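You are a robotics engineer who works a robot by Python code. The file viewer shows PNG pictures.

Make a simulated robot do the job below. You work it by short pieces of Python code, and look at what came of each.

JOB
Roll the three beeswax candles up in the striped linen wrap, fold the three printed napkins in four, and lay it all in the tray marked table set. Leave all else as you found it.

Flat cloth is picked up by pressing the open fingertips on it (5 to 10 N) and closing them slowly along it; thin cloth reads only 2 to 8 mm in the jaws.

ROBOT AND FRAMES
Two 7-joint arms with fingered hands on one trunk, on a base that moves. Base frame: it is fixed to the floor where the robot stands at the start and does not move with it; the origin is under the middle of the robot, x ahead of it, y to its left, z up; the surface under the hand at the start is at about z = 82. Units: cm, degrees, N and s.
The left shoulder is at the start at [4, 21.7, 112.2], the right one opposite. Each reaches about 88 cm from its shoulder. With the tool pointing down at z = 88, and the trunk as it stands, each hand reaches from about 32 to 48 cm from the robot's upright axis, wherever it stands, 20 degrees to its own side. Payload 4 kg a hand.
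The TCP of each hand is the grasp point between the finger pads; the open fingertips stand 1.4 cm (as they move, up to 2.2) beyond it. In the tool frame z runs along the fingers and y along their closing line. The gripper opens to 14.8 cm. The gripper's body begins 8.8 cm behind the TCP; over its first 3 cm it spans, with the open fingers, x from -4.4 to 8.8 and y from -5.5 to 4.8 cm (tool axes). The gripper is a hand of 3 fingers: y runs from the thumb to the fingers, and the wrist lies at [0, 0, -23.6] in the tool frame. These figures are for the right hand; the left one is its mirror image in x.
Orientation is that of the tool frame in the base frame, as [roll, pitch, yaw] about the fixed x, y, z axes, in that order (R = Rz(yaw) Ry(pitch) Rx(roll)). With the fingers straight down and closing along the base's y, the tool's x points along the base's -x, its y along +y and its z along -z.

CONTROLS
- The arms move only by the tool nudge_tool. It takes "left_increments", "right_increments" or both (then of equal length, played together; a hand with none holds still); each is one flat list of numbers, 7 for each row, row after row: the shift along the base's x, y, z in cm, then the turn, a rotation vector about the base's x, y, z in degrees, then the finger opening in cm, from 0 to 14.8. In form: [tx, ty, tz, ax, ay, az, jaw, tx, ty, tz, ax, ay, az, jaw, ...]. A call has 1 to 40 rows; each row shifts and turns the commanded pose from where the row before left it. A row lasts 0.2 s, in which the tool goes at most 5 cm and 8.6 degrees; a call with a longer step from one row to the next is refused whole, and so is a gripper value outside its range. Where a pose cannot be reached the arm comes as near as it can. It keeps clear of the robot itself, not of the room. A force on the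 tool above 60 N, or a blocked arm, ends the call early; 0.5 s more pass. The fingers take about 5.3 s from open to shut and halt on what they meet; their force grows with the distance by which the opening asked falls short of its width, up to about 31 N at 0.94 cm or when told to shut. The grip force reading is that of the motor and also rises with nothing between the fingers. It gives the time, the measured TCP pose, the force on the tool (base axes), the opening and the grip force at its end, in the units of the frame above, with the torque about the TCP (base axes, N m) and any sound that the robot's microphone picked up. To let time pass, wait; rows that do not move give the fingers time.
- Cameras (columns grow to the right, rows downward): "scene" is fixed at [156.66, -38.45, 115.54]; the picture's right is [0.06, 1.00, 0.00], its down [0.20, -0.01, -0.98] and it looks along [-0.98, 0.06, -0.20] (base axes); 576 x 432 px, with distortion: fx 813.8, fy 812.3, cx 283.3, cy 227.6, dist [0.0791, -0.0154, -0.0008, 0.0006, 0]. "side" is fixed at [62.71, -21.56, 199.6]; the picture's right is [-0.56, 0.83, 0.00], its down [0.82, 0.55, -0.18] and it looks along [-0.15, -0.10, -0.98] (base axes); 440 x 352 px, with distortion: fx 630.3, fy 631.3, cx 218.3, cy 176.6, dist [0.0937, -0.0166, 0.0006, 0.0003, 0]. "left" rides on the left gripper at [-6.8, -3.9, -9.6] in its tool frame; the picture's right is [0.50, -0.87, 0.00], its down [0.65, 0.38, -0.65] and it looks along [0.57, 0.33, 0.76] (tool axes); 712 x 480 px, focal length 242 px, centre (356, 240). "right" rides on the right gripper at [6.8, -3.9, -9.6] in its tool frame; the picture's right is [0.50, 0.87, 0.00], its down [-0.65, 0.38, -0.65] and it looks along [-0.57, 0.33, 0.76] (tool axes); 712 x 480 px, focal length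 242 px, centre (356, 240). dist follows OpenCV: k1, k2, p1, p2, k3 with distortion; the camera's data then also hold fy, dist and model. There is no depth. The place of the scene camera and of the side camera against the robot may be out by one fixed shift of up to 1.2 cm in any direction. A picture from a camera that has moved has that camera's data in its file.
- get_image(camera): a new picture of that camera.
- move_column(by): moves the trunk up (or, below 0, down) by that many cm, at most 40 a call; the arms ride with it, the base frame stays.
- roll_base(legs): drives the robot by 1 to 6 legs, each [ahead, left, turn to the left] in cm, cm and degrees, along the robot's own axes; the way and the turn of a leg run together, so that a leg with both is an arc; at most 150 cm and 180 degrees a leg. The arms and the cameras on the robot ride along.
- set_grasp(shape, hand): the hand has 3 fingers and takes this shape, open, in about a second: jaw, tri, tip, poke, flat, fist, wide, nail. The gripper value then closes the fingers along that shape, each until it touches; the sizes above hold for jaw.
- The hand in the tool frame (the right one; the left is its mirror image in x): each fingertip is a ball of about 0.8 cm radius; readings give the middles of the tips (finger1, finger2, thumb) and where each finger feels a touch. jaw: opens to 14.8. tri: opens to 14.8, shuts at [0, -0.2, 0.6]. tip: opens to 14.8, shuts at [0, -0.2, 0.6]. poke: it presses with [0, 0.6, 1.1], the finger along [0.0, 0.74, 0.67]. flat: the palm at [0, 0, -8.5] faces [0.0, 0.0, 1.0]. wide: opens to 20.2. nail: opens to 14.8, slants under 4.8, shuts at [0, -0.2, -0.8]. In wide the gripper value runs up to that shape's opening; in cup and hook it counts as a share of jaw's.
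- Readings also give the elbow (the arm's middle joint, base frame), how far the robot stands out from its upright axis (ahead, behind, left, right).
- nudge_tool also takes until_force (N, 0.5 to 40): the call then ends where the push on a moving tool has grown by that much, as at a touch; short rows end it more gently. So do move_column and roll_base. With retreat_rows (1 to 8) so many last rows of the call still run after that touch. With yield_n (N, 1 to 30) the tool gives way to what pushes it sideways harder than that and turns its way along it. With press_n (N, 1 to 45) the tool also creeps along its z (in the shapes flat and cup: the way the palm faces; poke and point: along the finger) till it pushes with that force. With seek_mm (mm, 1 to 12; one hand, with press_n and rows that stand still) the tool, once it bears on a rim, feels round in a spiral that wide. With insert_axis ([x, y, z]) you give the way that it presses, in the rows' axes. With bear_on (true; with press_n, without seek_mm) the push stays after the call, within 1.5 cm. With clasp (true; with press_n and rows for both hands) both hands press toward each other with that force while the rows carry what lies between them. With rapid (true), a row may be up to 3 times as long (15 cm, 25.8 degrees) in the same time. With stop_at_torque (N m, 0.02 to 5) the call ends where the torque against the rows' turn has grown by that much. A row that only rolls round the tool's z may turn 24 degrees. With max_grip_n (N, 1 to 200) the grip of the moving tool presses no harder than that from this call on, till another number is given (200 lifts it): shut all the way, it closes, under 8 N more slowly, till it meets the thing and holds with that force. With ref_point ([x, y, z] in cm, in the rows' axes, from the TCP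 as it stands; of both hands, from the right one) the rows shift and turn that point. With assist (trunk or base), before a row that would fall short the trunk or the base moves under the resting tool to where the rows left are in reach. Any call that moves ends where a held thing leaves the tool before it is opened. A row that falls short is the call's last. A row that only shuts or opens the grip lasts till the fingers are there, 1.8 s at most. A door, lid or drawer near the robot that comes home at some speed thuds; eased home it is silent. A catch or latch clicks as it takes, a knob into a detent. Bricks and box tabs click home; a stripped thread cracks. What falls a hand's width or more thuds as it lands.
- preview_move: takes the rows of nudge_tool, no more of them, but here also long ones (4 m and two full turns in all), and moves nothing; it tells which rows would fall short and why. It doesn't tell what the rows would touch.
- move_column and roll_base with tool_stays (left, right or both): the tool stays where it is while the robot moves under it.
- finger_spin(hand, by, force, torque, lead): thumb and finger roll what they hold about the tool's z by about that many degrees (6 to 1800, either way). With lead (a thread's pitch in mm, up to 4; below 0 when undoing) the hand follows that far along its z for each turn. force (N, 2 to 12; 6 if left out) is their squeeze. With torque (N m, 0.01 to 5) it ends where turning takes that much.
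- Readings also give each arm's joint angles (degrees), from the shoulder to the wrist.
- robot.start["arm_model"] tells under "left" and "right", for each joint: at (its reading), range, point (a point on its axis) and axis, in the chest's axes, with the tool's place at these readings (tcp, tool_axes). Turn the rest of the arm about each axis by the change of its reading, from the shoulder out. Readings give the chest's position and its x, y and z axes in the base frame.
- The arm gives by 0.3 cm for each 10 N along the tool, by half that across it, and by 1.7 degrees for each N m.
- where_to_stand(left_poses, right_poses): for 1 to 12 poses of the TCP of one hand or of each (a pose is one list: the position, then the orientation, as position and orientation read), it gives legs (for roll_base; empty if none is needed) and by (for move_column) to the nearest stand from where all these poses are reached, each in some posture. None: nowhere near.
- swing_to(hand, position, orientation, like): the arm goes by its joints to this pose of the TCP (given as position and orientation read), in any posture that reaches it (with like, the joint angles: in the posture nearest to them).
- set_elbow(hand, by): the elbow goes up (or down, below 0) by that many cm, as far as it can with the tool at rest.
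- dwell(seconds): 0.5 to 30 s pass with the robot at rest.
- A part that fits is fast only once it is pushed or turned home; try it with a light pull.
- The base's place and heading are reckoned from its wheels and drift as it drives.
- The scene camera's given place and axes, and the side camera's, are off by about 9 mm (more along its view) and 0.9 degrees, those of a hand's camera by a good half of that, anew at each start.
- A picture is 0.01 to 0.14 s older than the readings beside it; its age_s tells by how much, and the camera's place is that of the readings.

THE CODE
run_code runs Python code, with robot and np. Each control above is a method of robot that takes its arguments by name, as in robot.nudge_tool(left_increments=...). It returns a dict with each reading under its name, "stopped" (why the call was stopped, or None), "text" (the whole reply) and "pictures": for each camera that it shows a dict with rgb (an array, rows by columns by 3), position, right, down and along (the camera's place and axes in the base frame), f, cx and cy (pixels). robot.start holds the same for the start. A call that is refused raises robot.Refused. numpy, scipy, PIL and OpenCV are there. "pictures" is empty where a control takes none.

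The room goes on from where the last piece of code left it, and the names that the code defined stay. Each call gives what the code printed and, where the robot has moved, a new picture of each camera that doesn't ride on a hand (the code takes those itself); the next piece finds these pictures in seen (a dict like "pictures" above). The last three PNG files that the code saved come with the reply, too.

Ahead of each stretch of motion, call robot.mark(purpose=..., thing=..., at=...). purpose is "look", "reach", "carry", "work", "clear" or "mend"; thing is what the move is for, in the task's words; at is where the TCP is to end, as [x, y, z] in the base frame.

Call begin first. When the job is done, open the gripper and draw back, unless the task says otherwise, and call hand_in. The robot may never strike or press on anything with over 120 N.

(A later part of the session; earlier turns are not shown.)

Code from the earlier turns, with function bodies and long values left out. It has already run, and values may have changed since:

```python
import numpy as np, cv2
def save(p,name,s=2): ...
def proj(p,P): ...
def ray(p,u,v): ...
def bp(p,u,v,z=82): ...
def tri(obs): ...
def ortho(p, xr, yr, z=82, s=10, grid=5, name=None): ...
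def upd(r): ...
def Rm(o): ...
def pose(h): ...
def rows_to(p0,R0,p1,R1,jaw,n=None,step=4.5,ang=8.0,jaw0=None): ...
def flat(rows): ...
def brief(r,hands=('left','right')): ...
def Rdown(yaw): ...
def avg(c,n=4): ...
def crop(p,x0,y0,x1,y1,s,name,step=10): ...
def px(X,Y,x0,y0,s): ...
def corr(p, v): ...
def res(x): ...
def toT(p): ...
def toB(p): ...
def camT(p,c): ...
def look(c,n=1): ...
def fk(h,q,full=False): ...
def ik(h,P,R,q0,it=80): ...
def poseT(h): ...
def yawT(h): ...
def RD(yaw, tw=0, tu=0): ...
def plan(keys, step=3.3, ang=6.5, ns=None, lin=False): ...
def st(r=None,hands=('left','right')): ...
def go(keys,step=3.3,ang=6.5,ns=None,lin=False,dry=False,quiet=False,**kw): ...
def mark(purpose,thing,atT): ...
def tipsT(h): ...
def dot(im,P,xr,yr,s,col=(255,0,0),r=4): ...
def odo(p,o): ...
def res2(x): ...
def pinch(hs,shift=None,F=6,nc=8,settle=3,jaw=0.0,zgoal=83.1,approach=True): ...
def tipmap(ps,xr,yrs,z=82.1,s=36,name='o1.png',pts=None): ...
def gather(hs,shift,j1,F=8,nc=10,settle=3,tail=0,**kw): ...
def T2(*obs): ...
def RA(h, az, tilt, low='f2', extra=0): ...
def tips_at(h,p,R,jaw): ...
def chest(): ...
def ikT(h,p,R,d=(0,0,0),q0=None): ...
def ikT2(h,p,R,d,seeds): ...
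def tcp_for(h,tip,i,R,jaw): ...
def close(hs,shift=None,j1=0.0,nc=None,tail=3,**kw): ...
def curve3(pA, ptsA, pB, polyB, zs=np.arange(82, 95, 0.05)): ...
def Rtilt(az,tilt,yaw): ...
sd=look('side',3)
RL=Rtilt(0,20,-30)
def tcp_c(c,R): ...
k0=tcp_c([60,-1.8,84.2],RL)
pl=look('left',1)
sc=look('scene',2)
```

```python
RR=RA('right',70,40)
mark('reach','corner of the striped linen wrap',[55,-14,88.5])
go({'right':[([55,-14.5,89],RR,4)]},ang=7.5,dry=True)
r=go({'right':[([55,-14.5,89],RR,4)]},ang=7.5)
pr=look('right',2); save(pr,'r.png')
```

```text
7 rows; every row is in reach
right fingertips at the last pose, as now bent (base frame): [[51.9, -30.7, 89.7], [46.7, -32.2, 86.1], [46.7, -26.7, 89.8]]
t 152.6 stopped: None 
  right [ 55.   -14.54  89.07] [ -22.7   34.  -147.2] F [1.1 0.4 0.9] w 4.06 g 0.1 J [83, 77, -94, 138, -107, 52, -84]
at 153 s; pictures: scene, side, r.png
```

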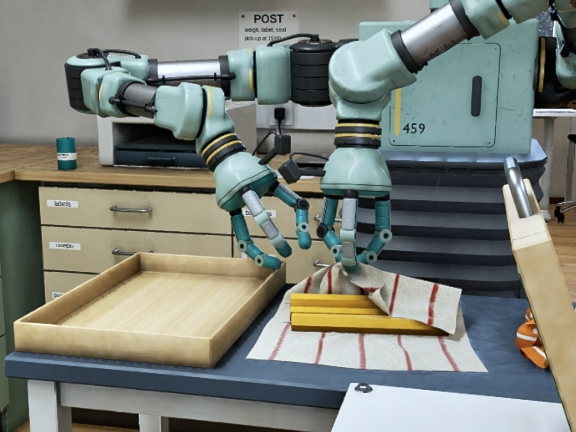

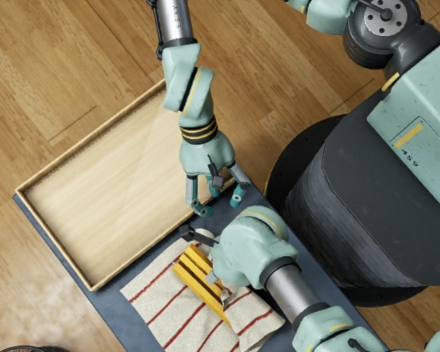

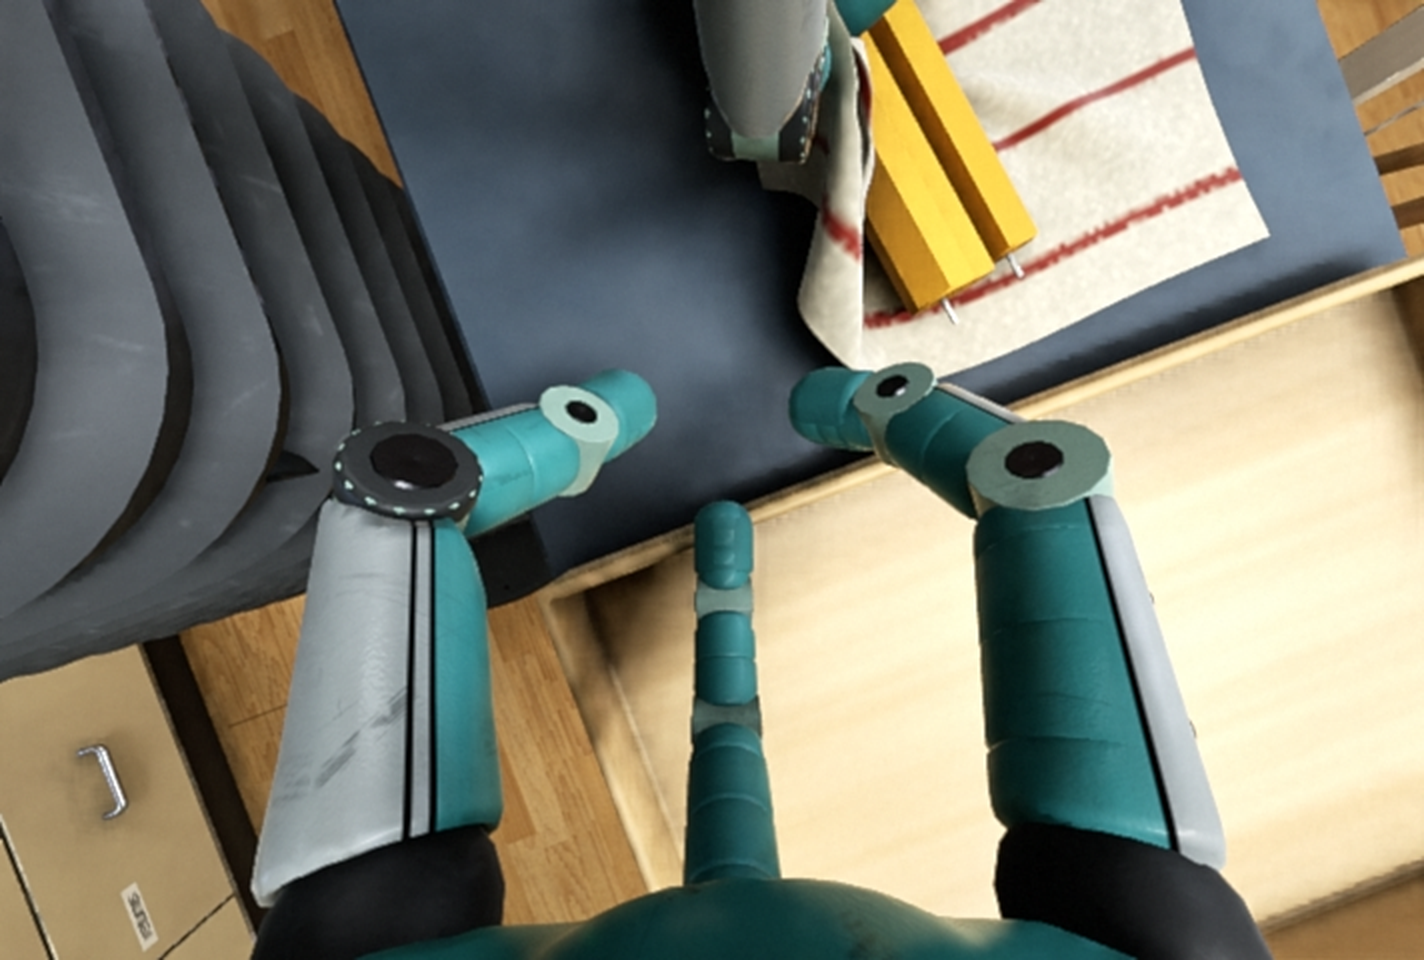

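```python
pl=look('left',2)
curve3(pr,[px(x_,y_,0,0,2) for x_,y_ in[(812,235),(805,270),(798,305),(810,333),(825,350)]],pl,[px(x_,y_,0,0,2) for x_,y_ in[(760,398),(830,315),(890,265),(915,228),(930,170),(932,125),(900,60),(850,5)]],zs=np.arange(82,89,0.05))
for z in(82.2,83,84): print(z,bp(pr,*px(762,188,0,0,2),z),bp(pr,*px(805,200,0,0,2),z))
sd=look('side',2); sc=look('scene',2); crop(pr,330,0,540,200,6,'a.png'); ortho(sd,(50,84),(-18,16),z=84,s=28,grid=2,name='o2.png')
```

```text
[60.12 -8.86 86.3 ] 0.2
[59.76 -9.58 85.65] 0.4
[ 59.39 -10.36  84.9 ] 0.3
[ 59.49 -11.35  84.75] 0.1
[ 59.81 -12.04  84.6 ] 0.4
82.2 [60.45 -4.87 82.2 ] [61.88 -5.89 82.2 ]
83 [60.2  -5.29 83.  ] [61.57 -6.26 83.  ]
84 [59.89 -5.8  84.  ] [61.18 -6.72 84.  ]
at 153 s; pictures: a.png, o2.png
```

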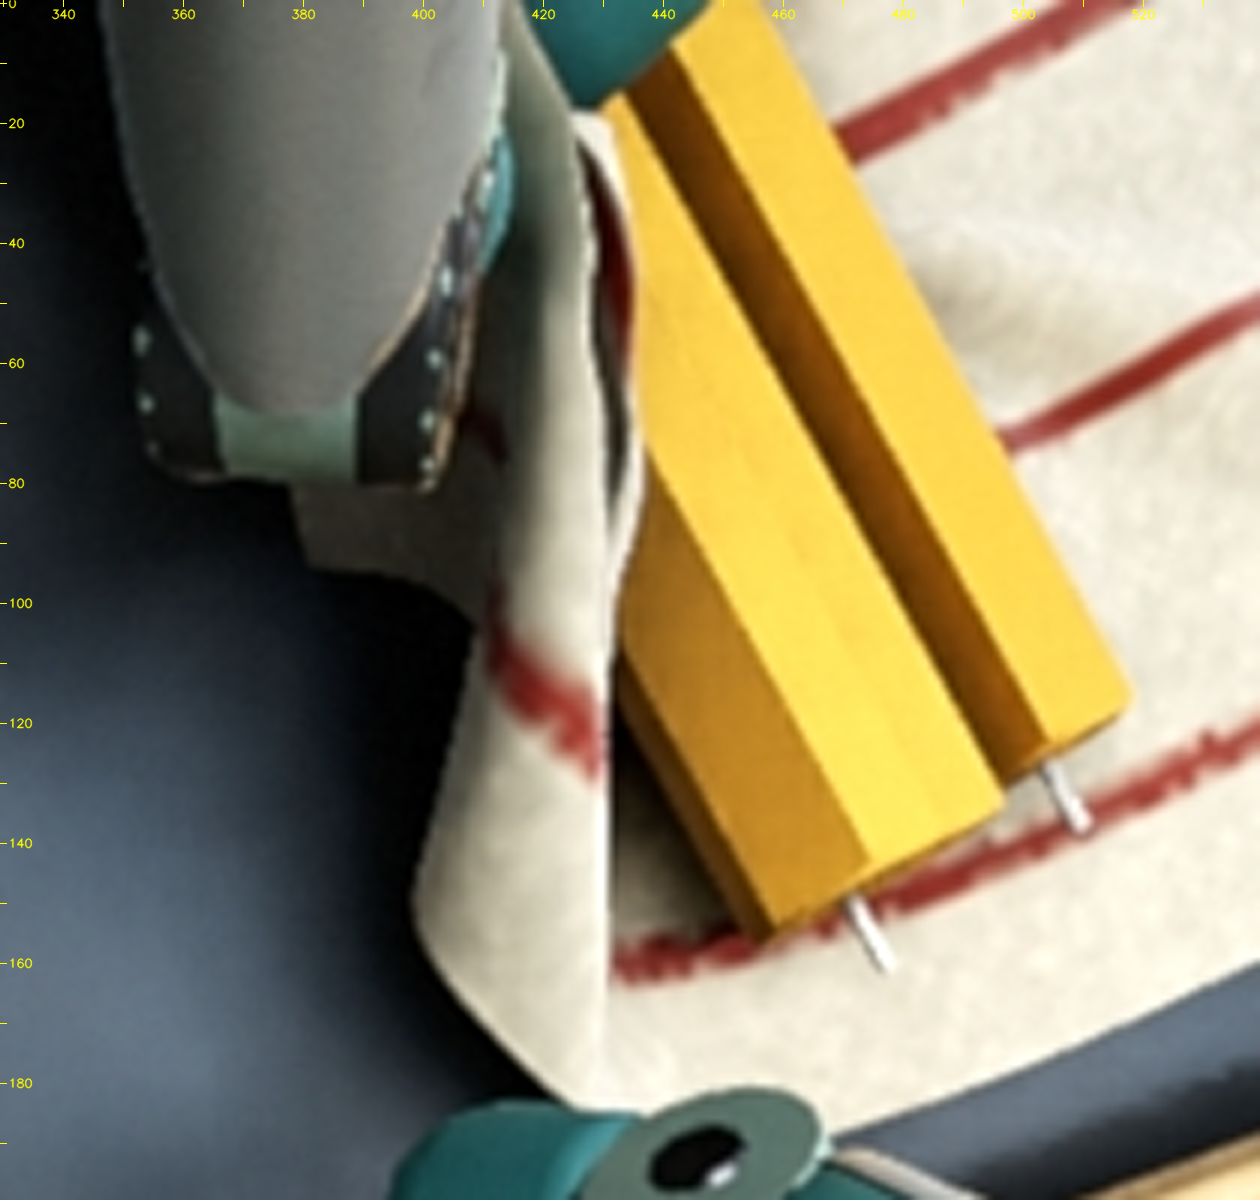

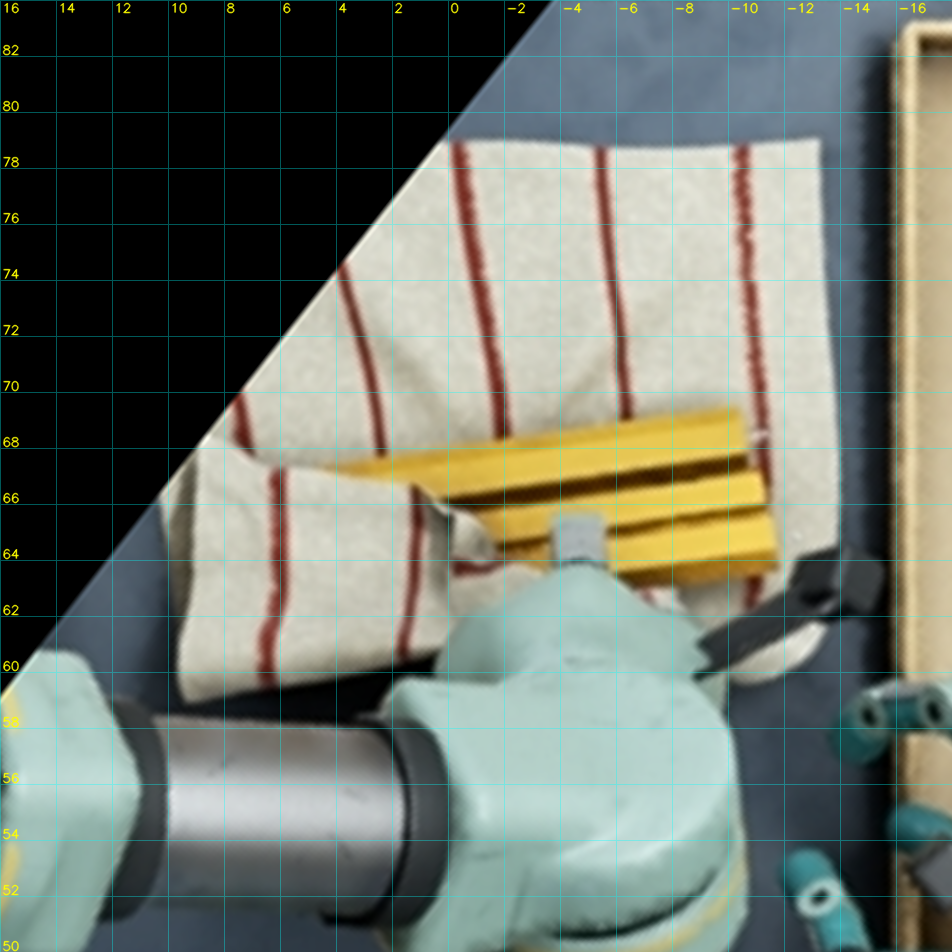

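```python
mark('mend','striped linen wrap',[50,-4.5,89])
r=go({'right':[([56,-17,92],None,4)],'left':[([60.5,-3.5,88.8],None,0)]},ns=[3],quiet=True)
r=upd(robot.roll_base(legs=[[-11,0,0]])); st(r); print(r['robot x, y, heading'],chest()[0])
pr=look('right',2); save(pr,'r.png'); sd=look('side',2); ortho(sd,(38,80),(-20,18),z=84,s=24,grid=2,name='o2.png'); pl=look('left'); save(pl,'l.png')
```

```text
t 156.1 stopped: None 
  left [49.65 -3.41 88.79] [  4.9  -8.8 -30.1] F [-0.6 -0.9  0.3] w 1.72 g 31.0 J [114, -4, -117, 104, -102, 70, -36]
  right [ 45.13 -16.87  91.92] [ -22.8   33.9 -147.1] F [1.7 0.2 0.8] w 4.06 g 0.2 J [86, 80, -91, 135, -97, 57, -94]
[8.92, 2.61, -17.3] [  8.16   4.64 112.38]
at 156 s; pictures: scene, side, r.png, o2.png, l.png
```

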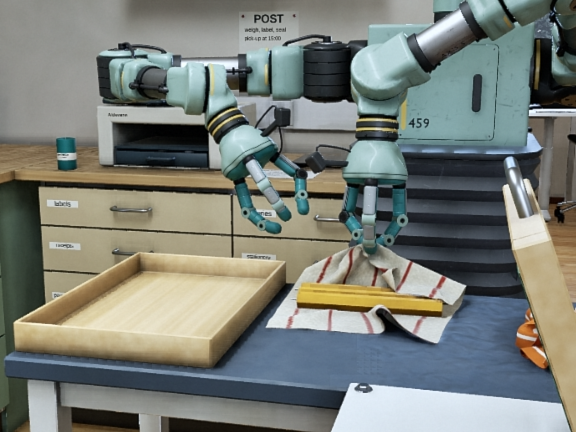

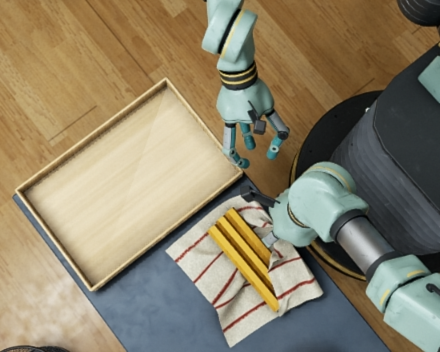

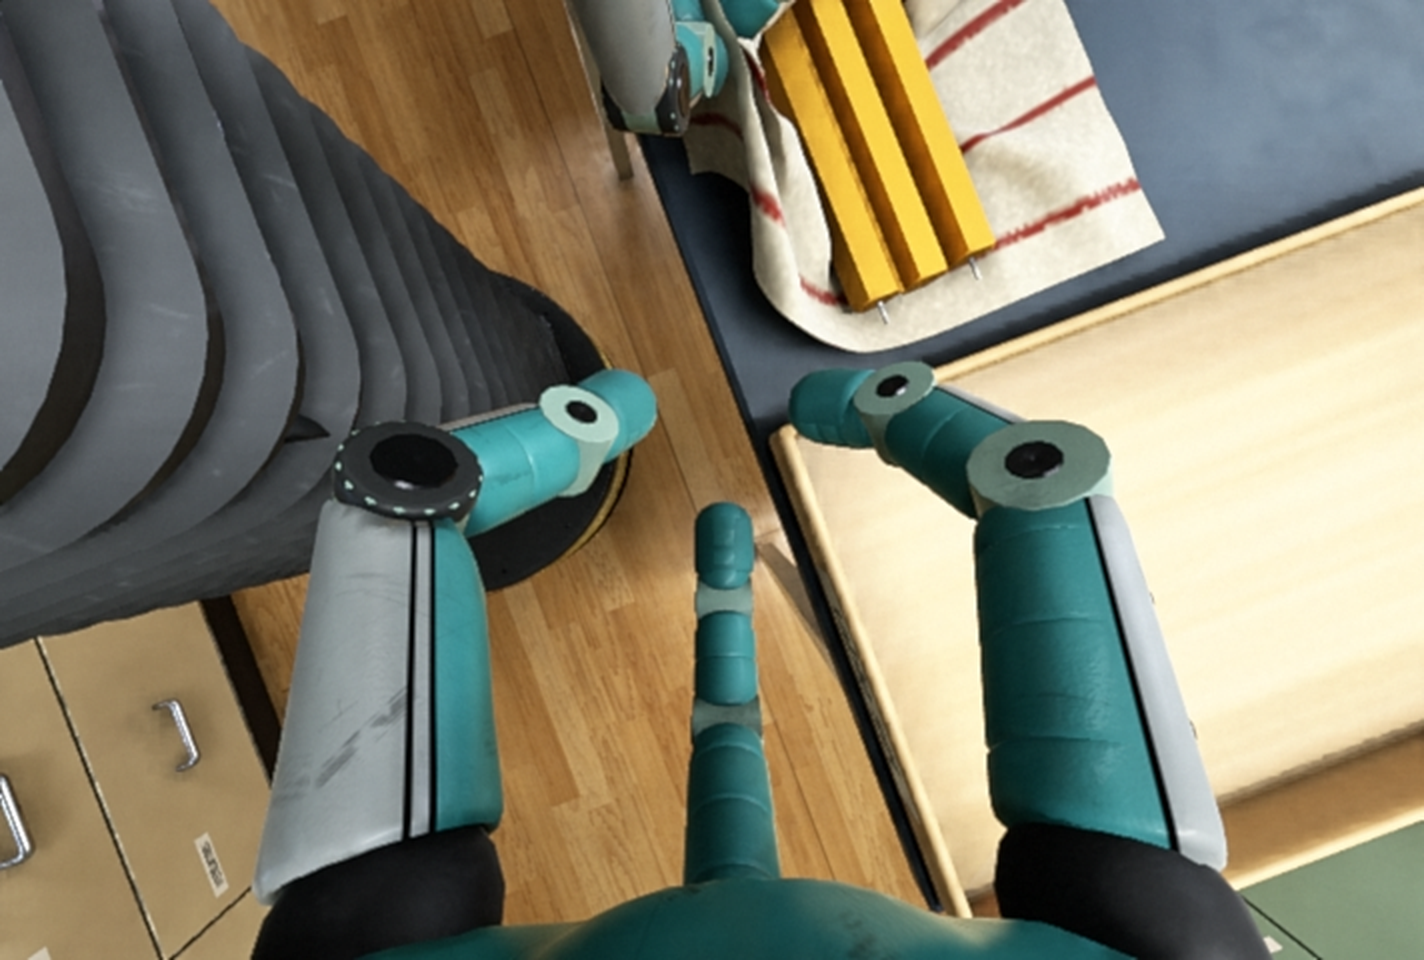

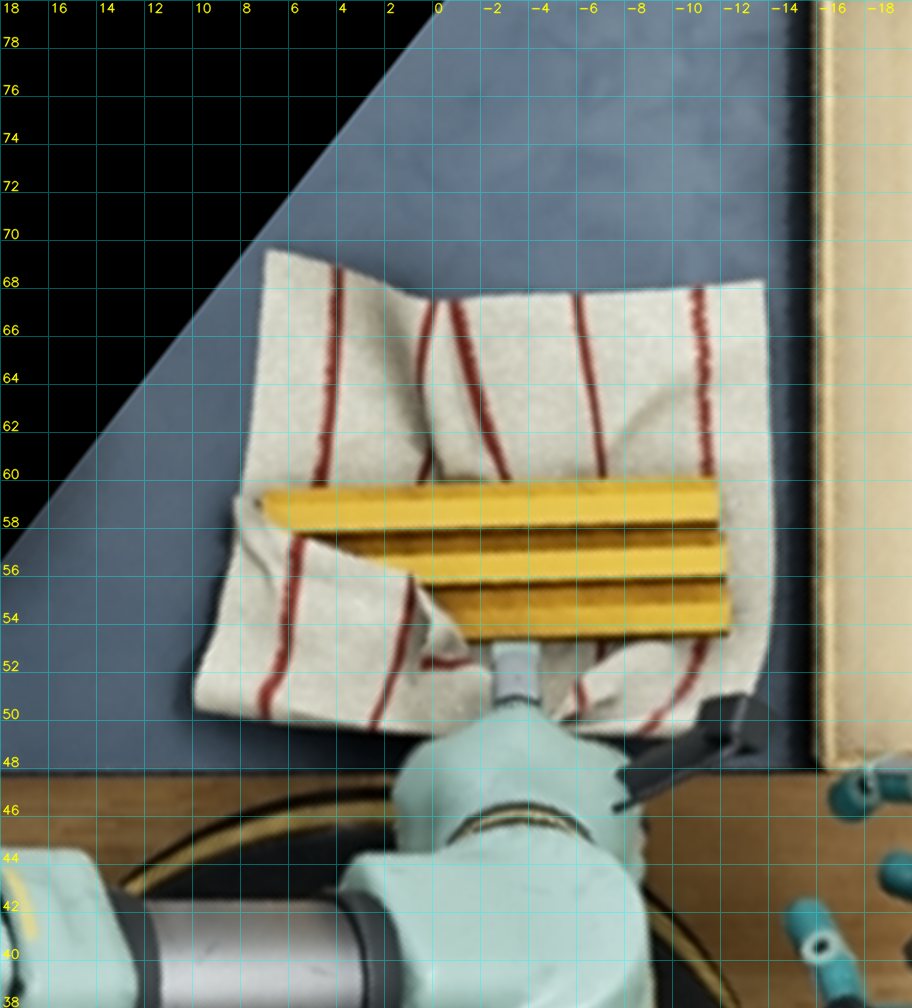

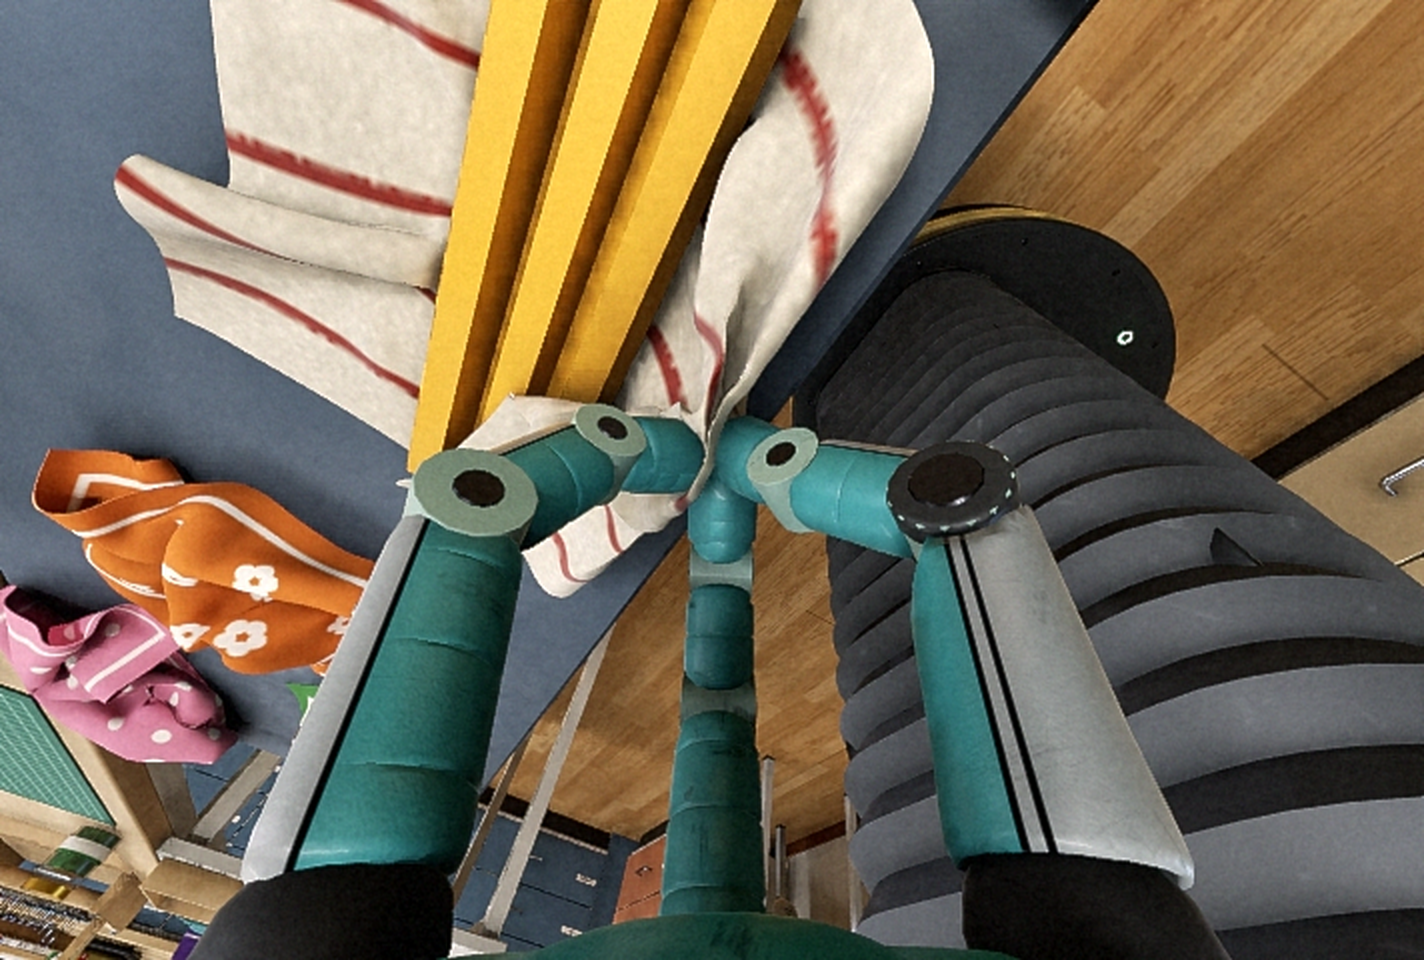

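```python
p=look('scene',2); save(p,'s.png',2)
crop(p,240,200,520,400,5,'a.png')
ortho(look('side',2),(38,80),(-20,18),z=84,s=24,grid=2,name='o2.png')
print(poseT('left'),poseT('right'))
import inspect
```

```text
(array([49.65, -3.41, 88.79]), Rotation.from_matrix(array([[-0.85,  0.49,  0.17],
                            [ 0.5 ,  0.87, -0.  ],
                            [-0.15,  0.08, -0.98]]))) (array([ 45.13, -16.87,  91.92]), Rotation.from_matrix(array([[ 0.7 ,  0.68,  0.22],
                            [ 0.45, -0.66,  0.6 ],
                            [ 0.56, -0.32, -0.77]])))
at 156 s; pictures: s.png, a.png, o2.png
```

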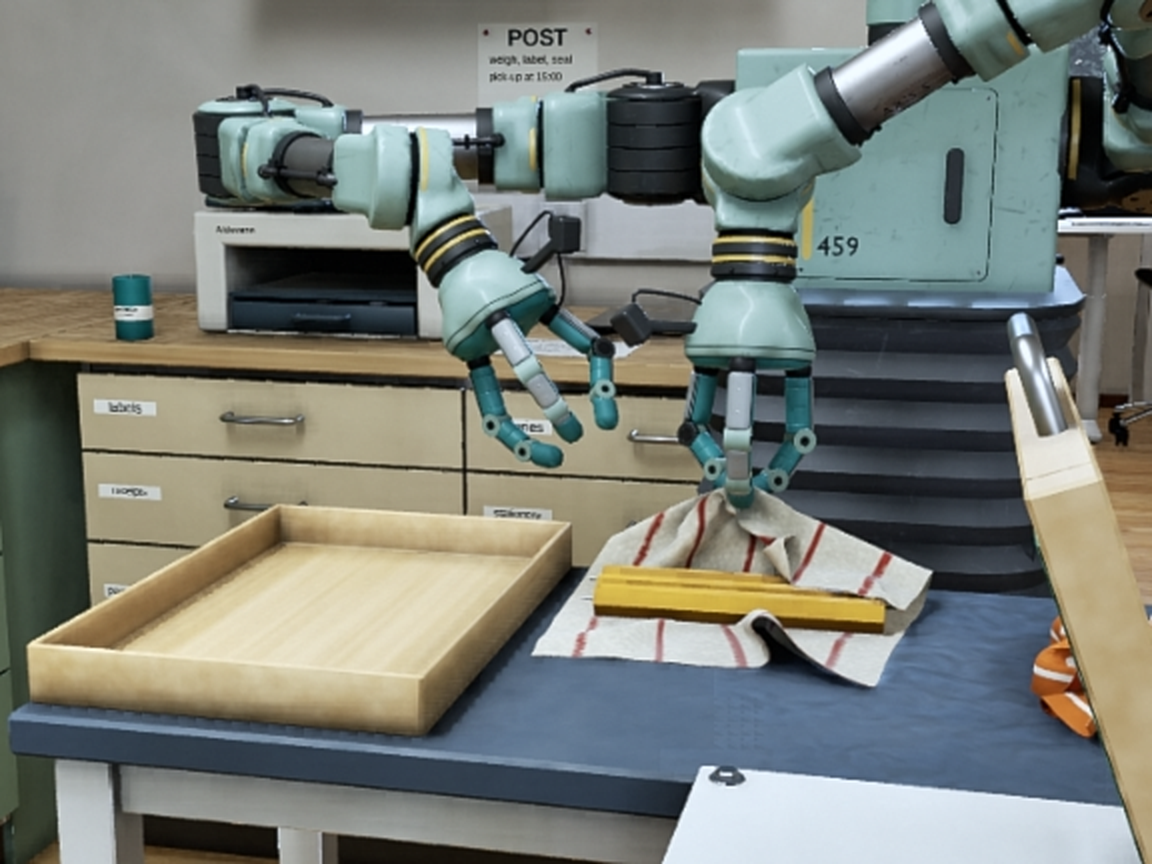

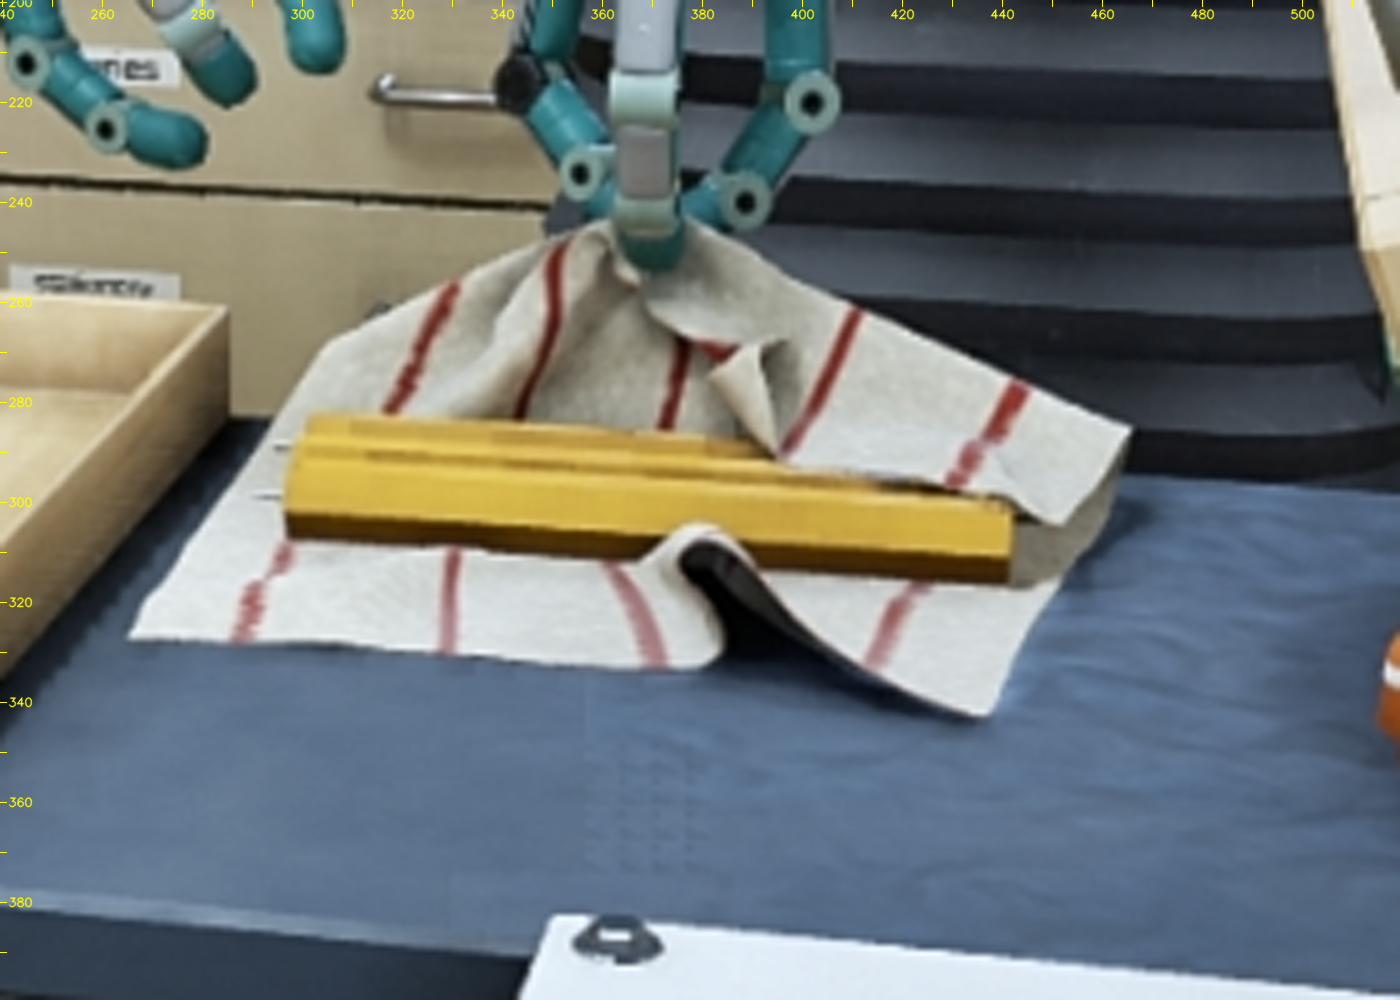

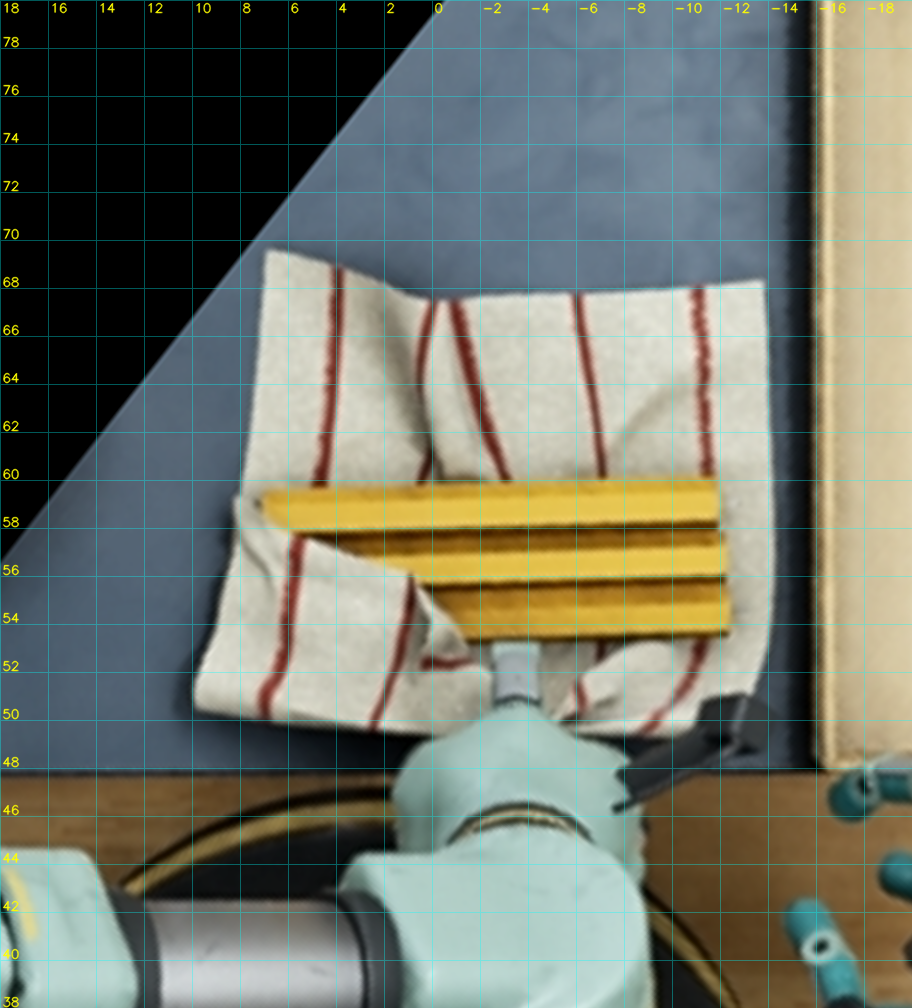

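```python
pl=look('left',2); save(pl,'l.png',2)
pr=look('right',2); save(pr,'r.png',2)
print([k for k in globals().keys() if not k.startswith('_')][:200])
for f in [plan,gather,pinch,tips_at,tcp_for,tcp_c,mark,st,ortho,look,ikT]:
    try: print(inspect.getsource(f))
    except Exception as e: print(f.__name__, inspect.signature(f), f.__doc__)
```

```text
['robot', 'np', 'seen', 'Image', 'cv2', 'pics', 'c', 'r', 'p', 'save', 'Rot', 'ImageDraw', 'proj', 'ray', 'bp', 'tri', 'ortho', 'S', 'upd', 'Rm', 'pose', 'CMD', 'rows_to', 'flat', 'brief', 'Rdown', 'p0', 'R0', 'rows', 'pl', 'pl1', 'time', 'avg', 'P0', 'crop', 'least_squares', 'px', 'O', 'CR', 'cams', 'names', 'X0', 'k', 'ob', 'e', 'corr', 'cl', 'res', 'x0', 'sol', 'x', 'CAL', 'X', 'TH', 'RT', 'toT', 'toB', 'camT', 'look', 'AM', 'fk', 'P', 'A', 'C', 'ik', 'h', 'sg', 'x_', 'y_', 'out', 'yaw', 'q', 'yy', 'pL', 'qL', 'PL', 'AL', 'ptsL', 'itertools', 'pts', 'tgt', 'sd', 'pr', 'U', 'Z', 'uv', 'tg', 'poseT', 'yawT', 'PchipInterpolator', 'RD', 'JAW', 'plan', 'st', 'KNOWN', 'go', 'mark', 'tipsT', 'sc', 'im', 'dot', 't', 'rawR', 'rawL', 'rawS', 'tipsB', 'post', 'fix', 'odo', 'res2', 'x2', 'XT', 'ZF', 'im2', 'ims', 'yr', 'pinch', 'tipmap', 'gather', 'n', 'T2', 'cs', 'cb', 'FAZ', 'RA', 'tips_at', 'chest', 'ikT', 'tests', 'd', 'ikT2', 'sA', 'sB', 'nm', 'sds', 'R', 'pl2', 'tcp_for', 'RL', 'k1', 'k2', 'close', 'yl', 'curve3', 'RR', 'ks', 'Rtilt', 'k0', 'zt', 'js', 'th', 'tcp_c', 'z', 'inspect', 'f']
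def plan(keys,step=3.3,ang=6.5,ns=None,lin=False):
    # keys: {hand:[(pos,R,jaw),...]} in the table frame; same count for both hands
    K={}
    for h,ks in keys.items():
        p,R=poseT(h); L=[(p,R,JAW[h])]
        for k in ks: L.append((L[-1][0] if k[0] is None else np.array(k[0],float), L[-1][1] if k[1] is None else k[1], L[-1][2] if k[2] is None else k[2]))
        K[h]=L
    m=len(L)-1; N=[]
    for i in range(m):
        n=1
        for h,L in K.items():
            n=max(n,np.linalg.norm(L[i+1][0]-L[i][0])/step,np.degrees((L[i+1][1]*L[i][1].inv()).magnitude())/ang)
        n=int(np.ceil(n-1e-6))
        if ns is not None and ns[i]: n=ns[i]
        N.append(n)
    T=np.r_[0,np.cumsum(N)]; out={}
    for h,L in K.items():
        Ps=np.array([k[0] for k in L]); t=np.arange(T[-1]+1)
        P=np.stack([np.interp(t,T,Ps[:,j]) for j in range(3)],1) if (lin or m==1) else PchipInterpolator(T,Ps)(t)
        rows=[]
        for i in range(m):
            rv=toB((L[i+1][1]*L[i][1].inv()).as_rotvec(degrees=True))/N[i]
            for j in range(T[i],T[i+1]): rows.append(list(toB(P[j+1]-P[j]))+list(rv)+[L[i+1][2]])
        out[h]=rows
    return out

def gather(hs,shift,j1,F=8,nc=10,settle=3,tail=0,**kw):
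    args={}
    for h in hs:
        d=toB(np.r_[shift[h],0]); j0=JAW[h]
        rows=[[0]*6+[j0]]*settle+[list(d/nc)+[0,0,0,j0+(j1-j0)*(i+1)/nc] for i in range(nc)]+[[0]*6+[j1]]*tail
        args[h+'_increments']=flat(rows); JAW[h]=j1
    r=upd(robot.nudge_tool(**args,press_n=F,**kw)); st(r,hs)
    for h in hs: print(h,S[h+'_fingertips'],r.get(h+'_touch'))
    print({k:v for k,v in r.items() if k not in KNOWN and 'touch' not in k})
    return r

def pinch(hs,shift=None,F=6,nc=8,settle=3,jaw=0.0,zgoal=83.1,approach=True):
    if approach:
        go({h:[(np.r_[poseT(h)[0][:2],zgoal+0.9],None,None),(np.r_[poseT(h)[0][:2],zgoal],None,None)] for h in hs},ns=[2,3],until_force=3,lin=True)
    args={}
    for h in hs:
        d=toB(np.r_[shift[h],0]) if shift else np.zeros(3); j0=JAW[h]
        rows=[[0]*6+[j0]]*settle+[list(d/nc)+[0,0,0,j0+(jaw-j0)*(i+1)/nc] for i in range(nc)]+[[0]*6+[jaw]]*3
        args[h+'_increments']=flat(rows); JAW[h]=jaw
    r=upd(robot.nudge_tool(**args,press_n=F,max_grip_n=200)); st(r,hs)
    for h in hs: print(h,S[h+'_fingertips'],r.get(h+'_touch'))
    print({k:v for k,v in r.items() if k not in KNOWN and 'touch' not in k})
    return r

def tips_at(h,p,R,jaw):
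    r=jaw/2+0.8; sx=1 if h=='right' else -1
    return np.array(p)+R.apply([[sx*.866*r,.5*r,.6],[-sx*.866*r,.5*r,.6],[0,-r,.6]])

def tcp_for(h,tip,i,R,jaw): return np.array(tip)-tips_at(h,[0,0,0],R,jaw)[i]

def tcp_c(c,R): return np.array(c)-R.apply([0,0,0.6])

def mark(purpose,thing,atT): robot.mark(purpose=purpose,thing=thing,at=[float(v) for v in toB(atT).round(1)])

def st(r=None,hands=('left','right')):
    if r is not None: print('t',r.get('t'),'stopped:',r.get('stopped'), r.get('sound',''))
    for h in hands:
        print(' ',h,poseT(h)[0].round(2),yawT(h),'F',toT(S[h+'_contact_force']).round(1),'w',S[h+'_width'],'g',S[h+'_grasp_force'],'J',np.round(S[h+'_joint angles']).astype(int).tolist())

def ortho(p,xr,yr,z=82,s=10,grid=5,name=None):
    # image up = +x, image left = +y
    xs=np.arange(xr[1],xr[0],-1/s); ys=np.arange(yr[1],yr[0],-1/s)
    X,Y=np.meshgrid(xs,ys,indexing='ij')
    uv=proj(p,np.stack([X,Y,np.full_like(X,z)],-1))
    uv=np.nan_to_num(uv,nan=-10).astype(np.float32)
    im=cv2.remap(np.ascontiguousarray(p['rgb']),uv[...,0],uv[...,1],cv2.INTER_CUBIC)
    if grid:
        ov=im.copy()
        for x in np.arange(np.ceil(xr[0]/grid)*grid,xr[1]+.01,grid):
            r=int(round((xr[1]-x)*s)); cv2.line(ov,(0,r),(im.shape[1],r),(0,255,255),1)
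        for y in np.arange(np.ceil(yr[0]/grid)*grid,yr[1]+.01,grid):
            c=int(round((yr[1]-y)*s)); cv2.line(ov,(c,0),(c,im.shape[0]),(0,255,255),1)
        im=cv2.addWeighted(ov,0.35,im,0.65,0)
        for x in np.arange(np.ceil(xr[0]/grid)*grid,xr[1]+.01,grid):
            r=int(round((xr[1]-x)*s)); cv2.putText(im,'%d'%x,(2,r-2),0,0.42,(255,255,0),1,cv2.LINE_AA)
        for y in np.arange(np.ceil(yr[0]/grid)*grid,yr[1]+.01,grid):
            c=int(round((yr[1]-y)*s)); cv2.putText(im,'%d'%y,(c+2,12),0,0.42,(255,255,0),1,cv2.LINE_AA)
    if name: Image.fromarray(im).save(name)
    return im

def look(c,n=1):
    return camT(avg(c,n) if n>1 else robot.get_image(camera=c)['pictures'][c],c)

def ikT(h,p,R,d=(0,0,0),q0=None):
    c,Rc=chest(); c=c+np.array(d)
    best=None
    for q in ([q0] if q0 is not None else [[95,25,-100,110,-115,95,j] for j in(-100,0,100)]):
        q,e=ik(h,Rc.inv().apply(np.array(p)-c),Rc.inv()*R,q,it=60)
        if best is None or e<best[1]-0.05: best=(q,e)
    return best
at 156 s; pictures: l.png, r.png
```

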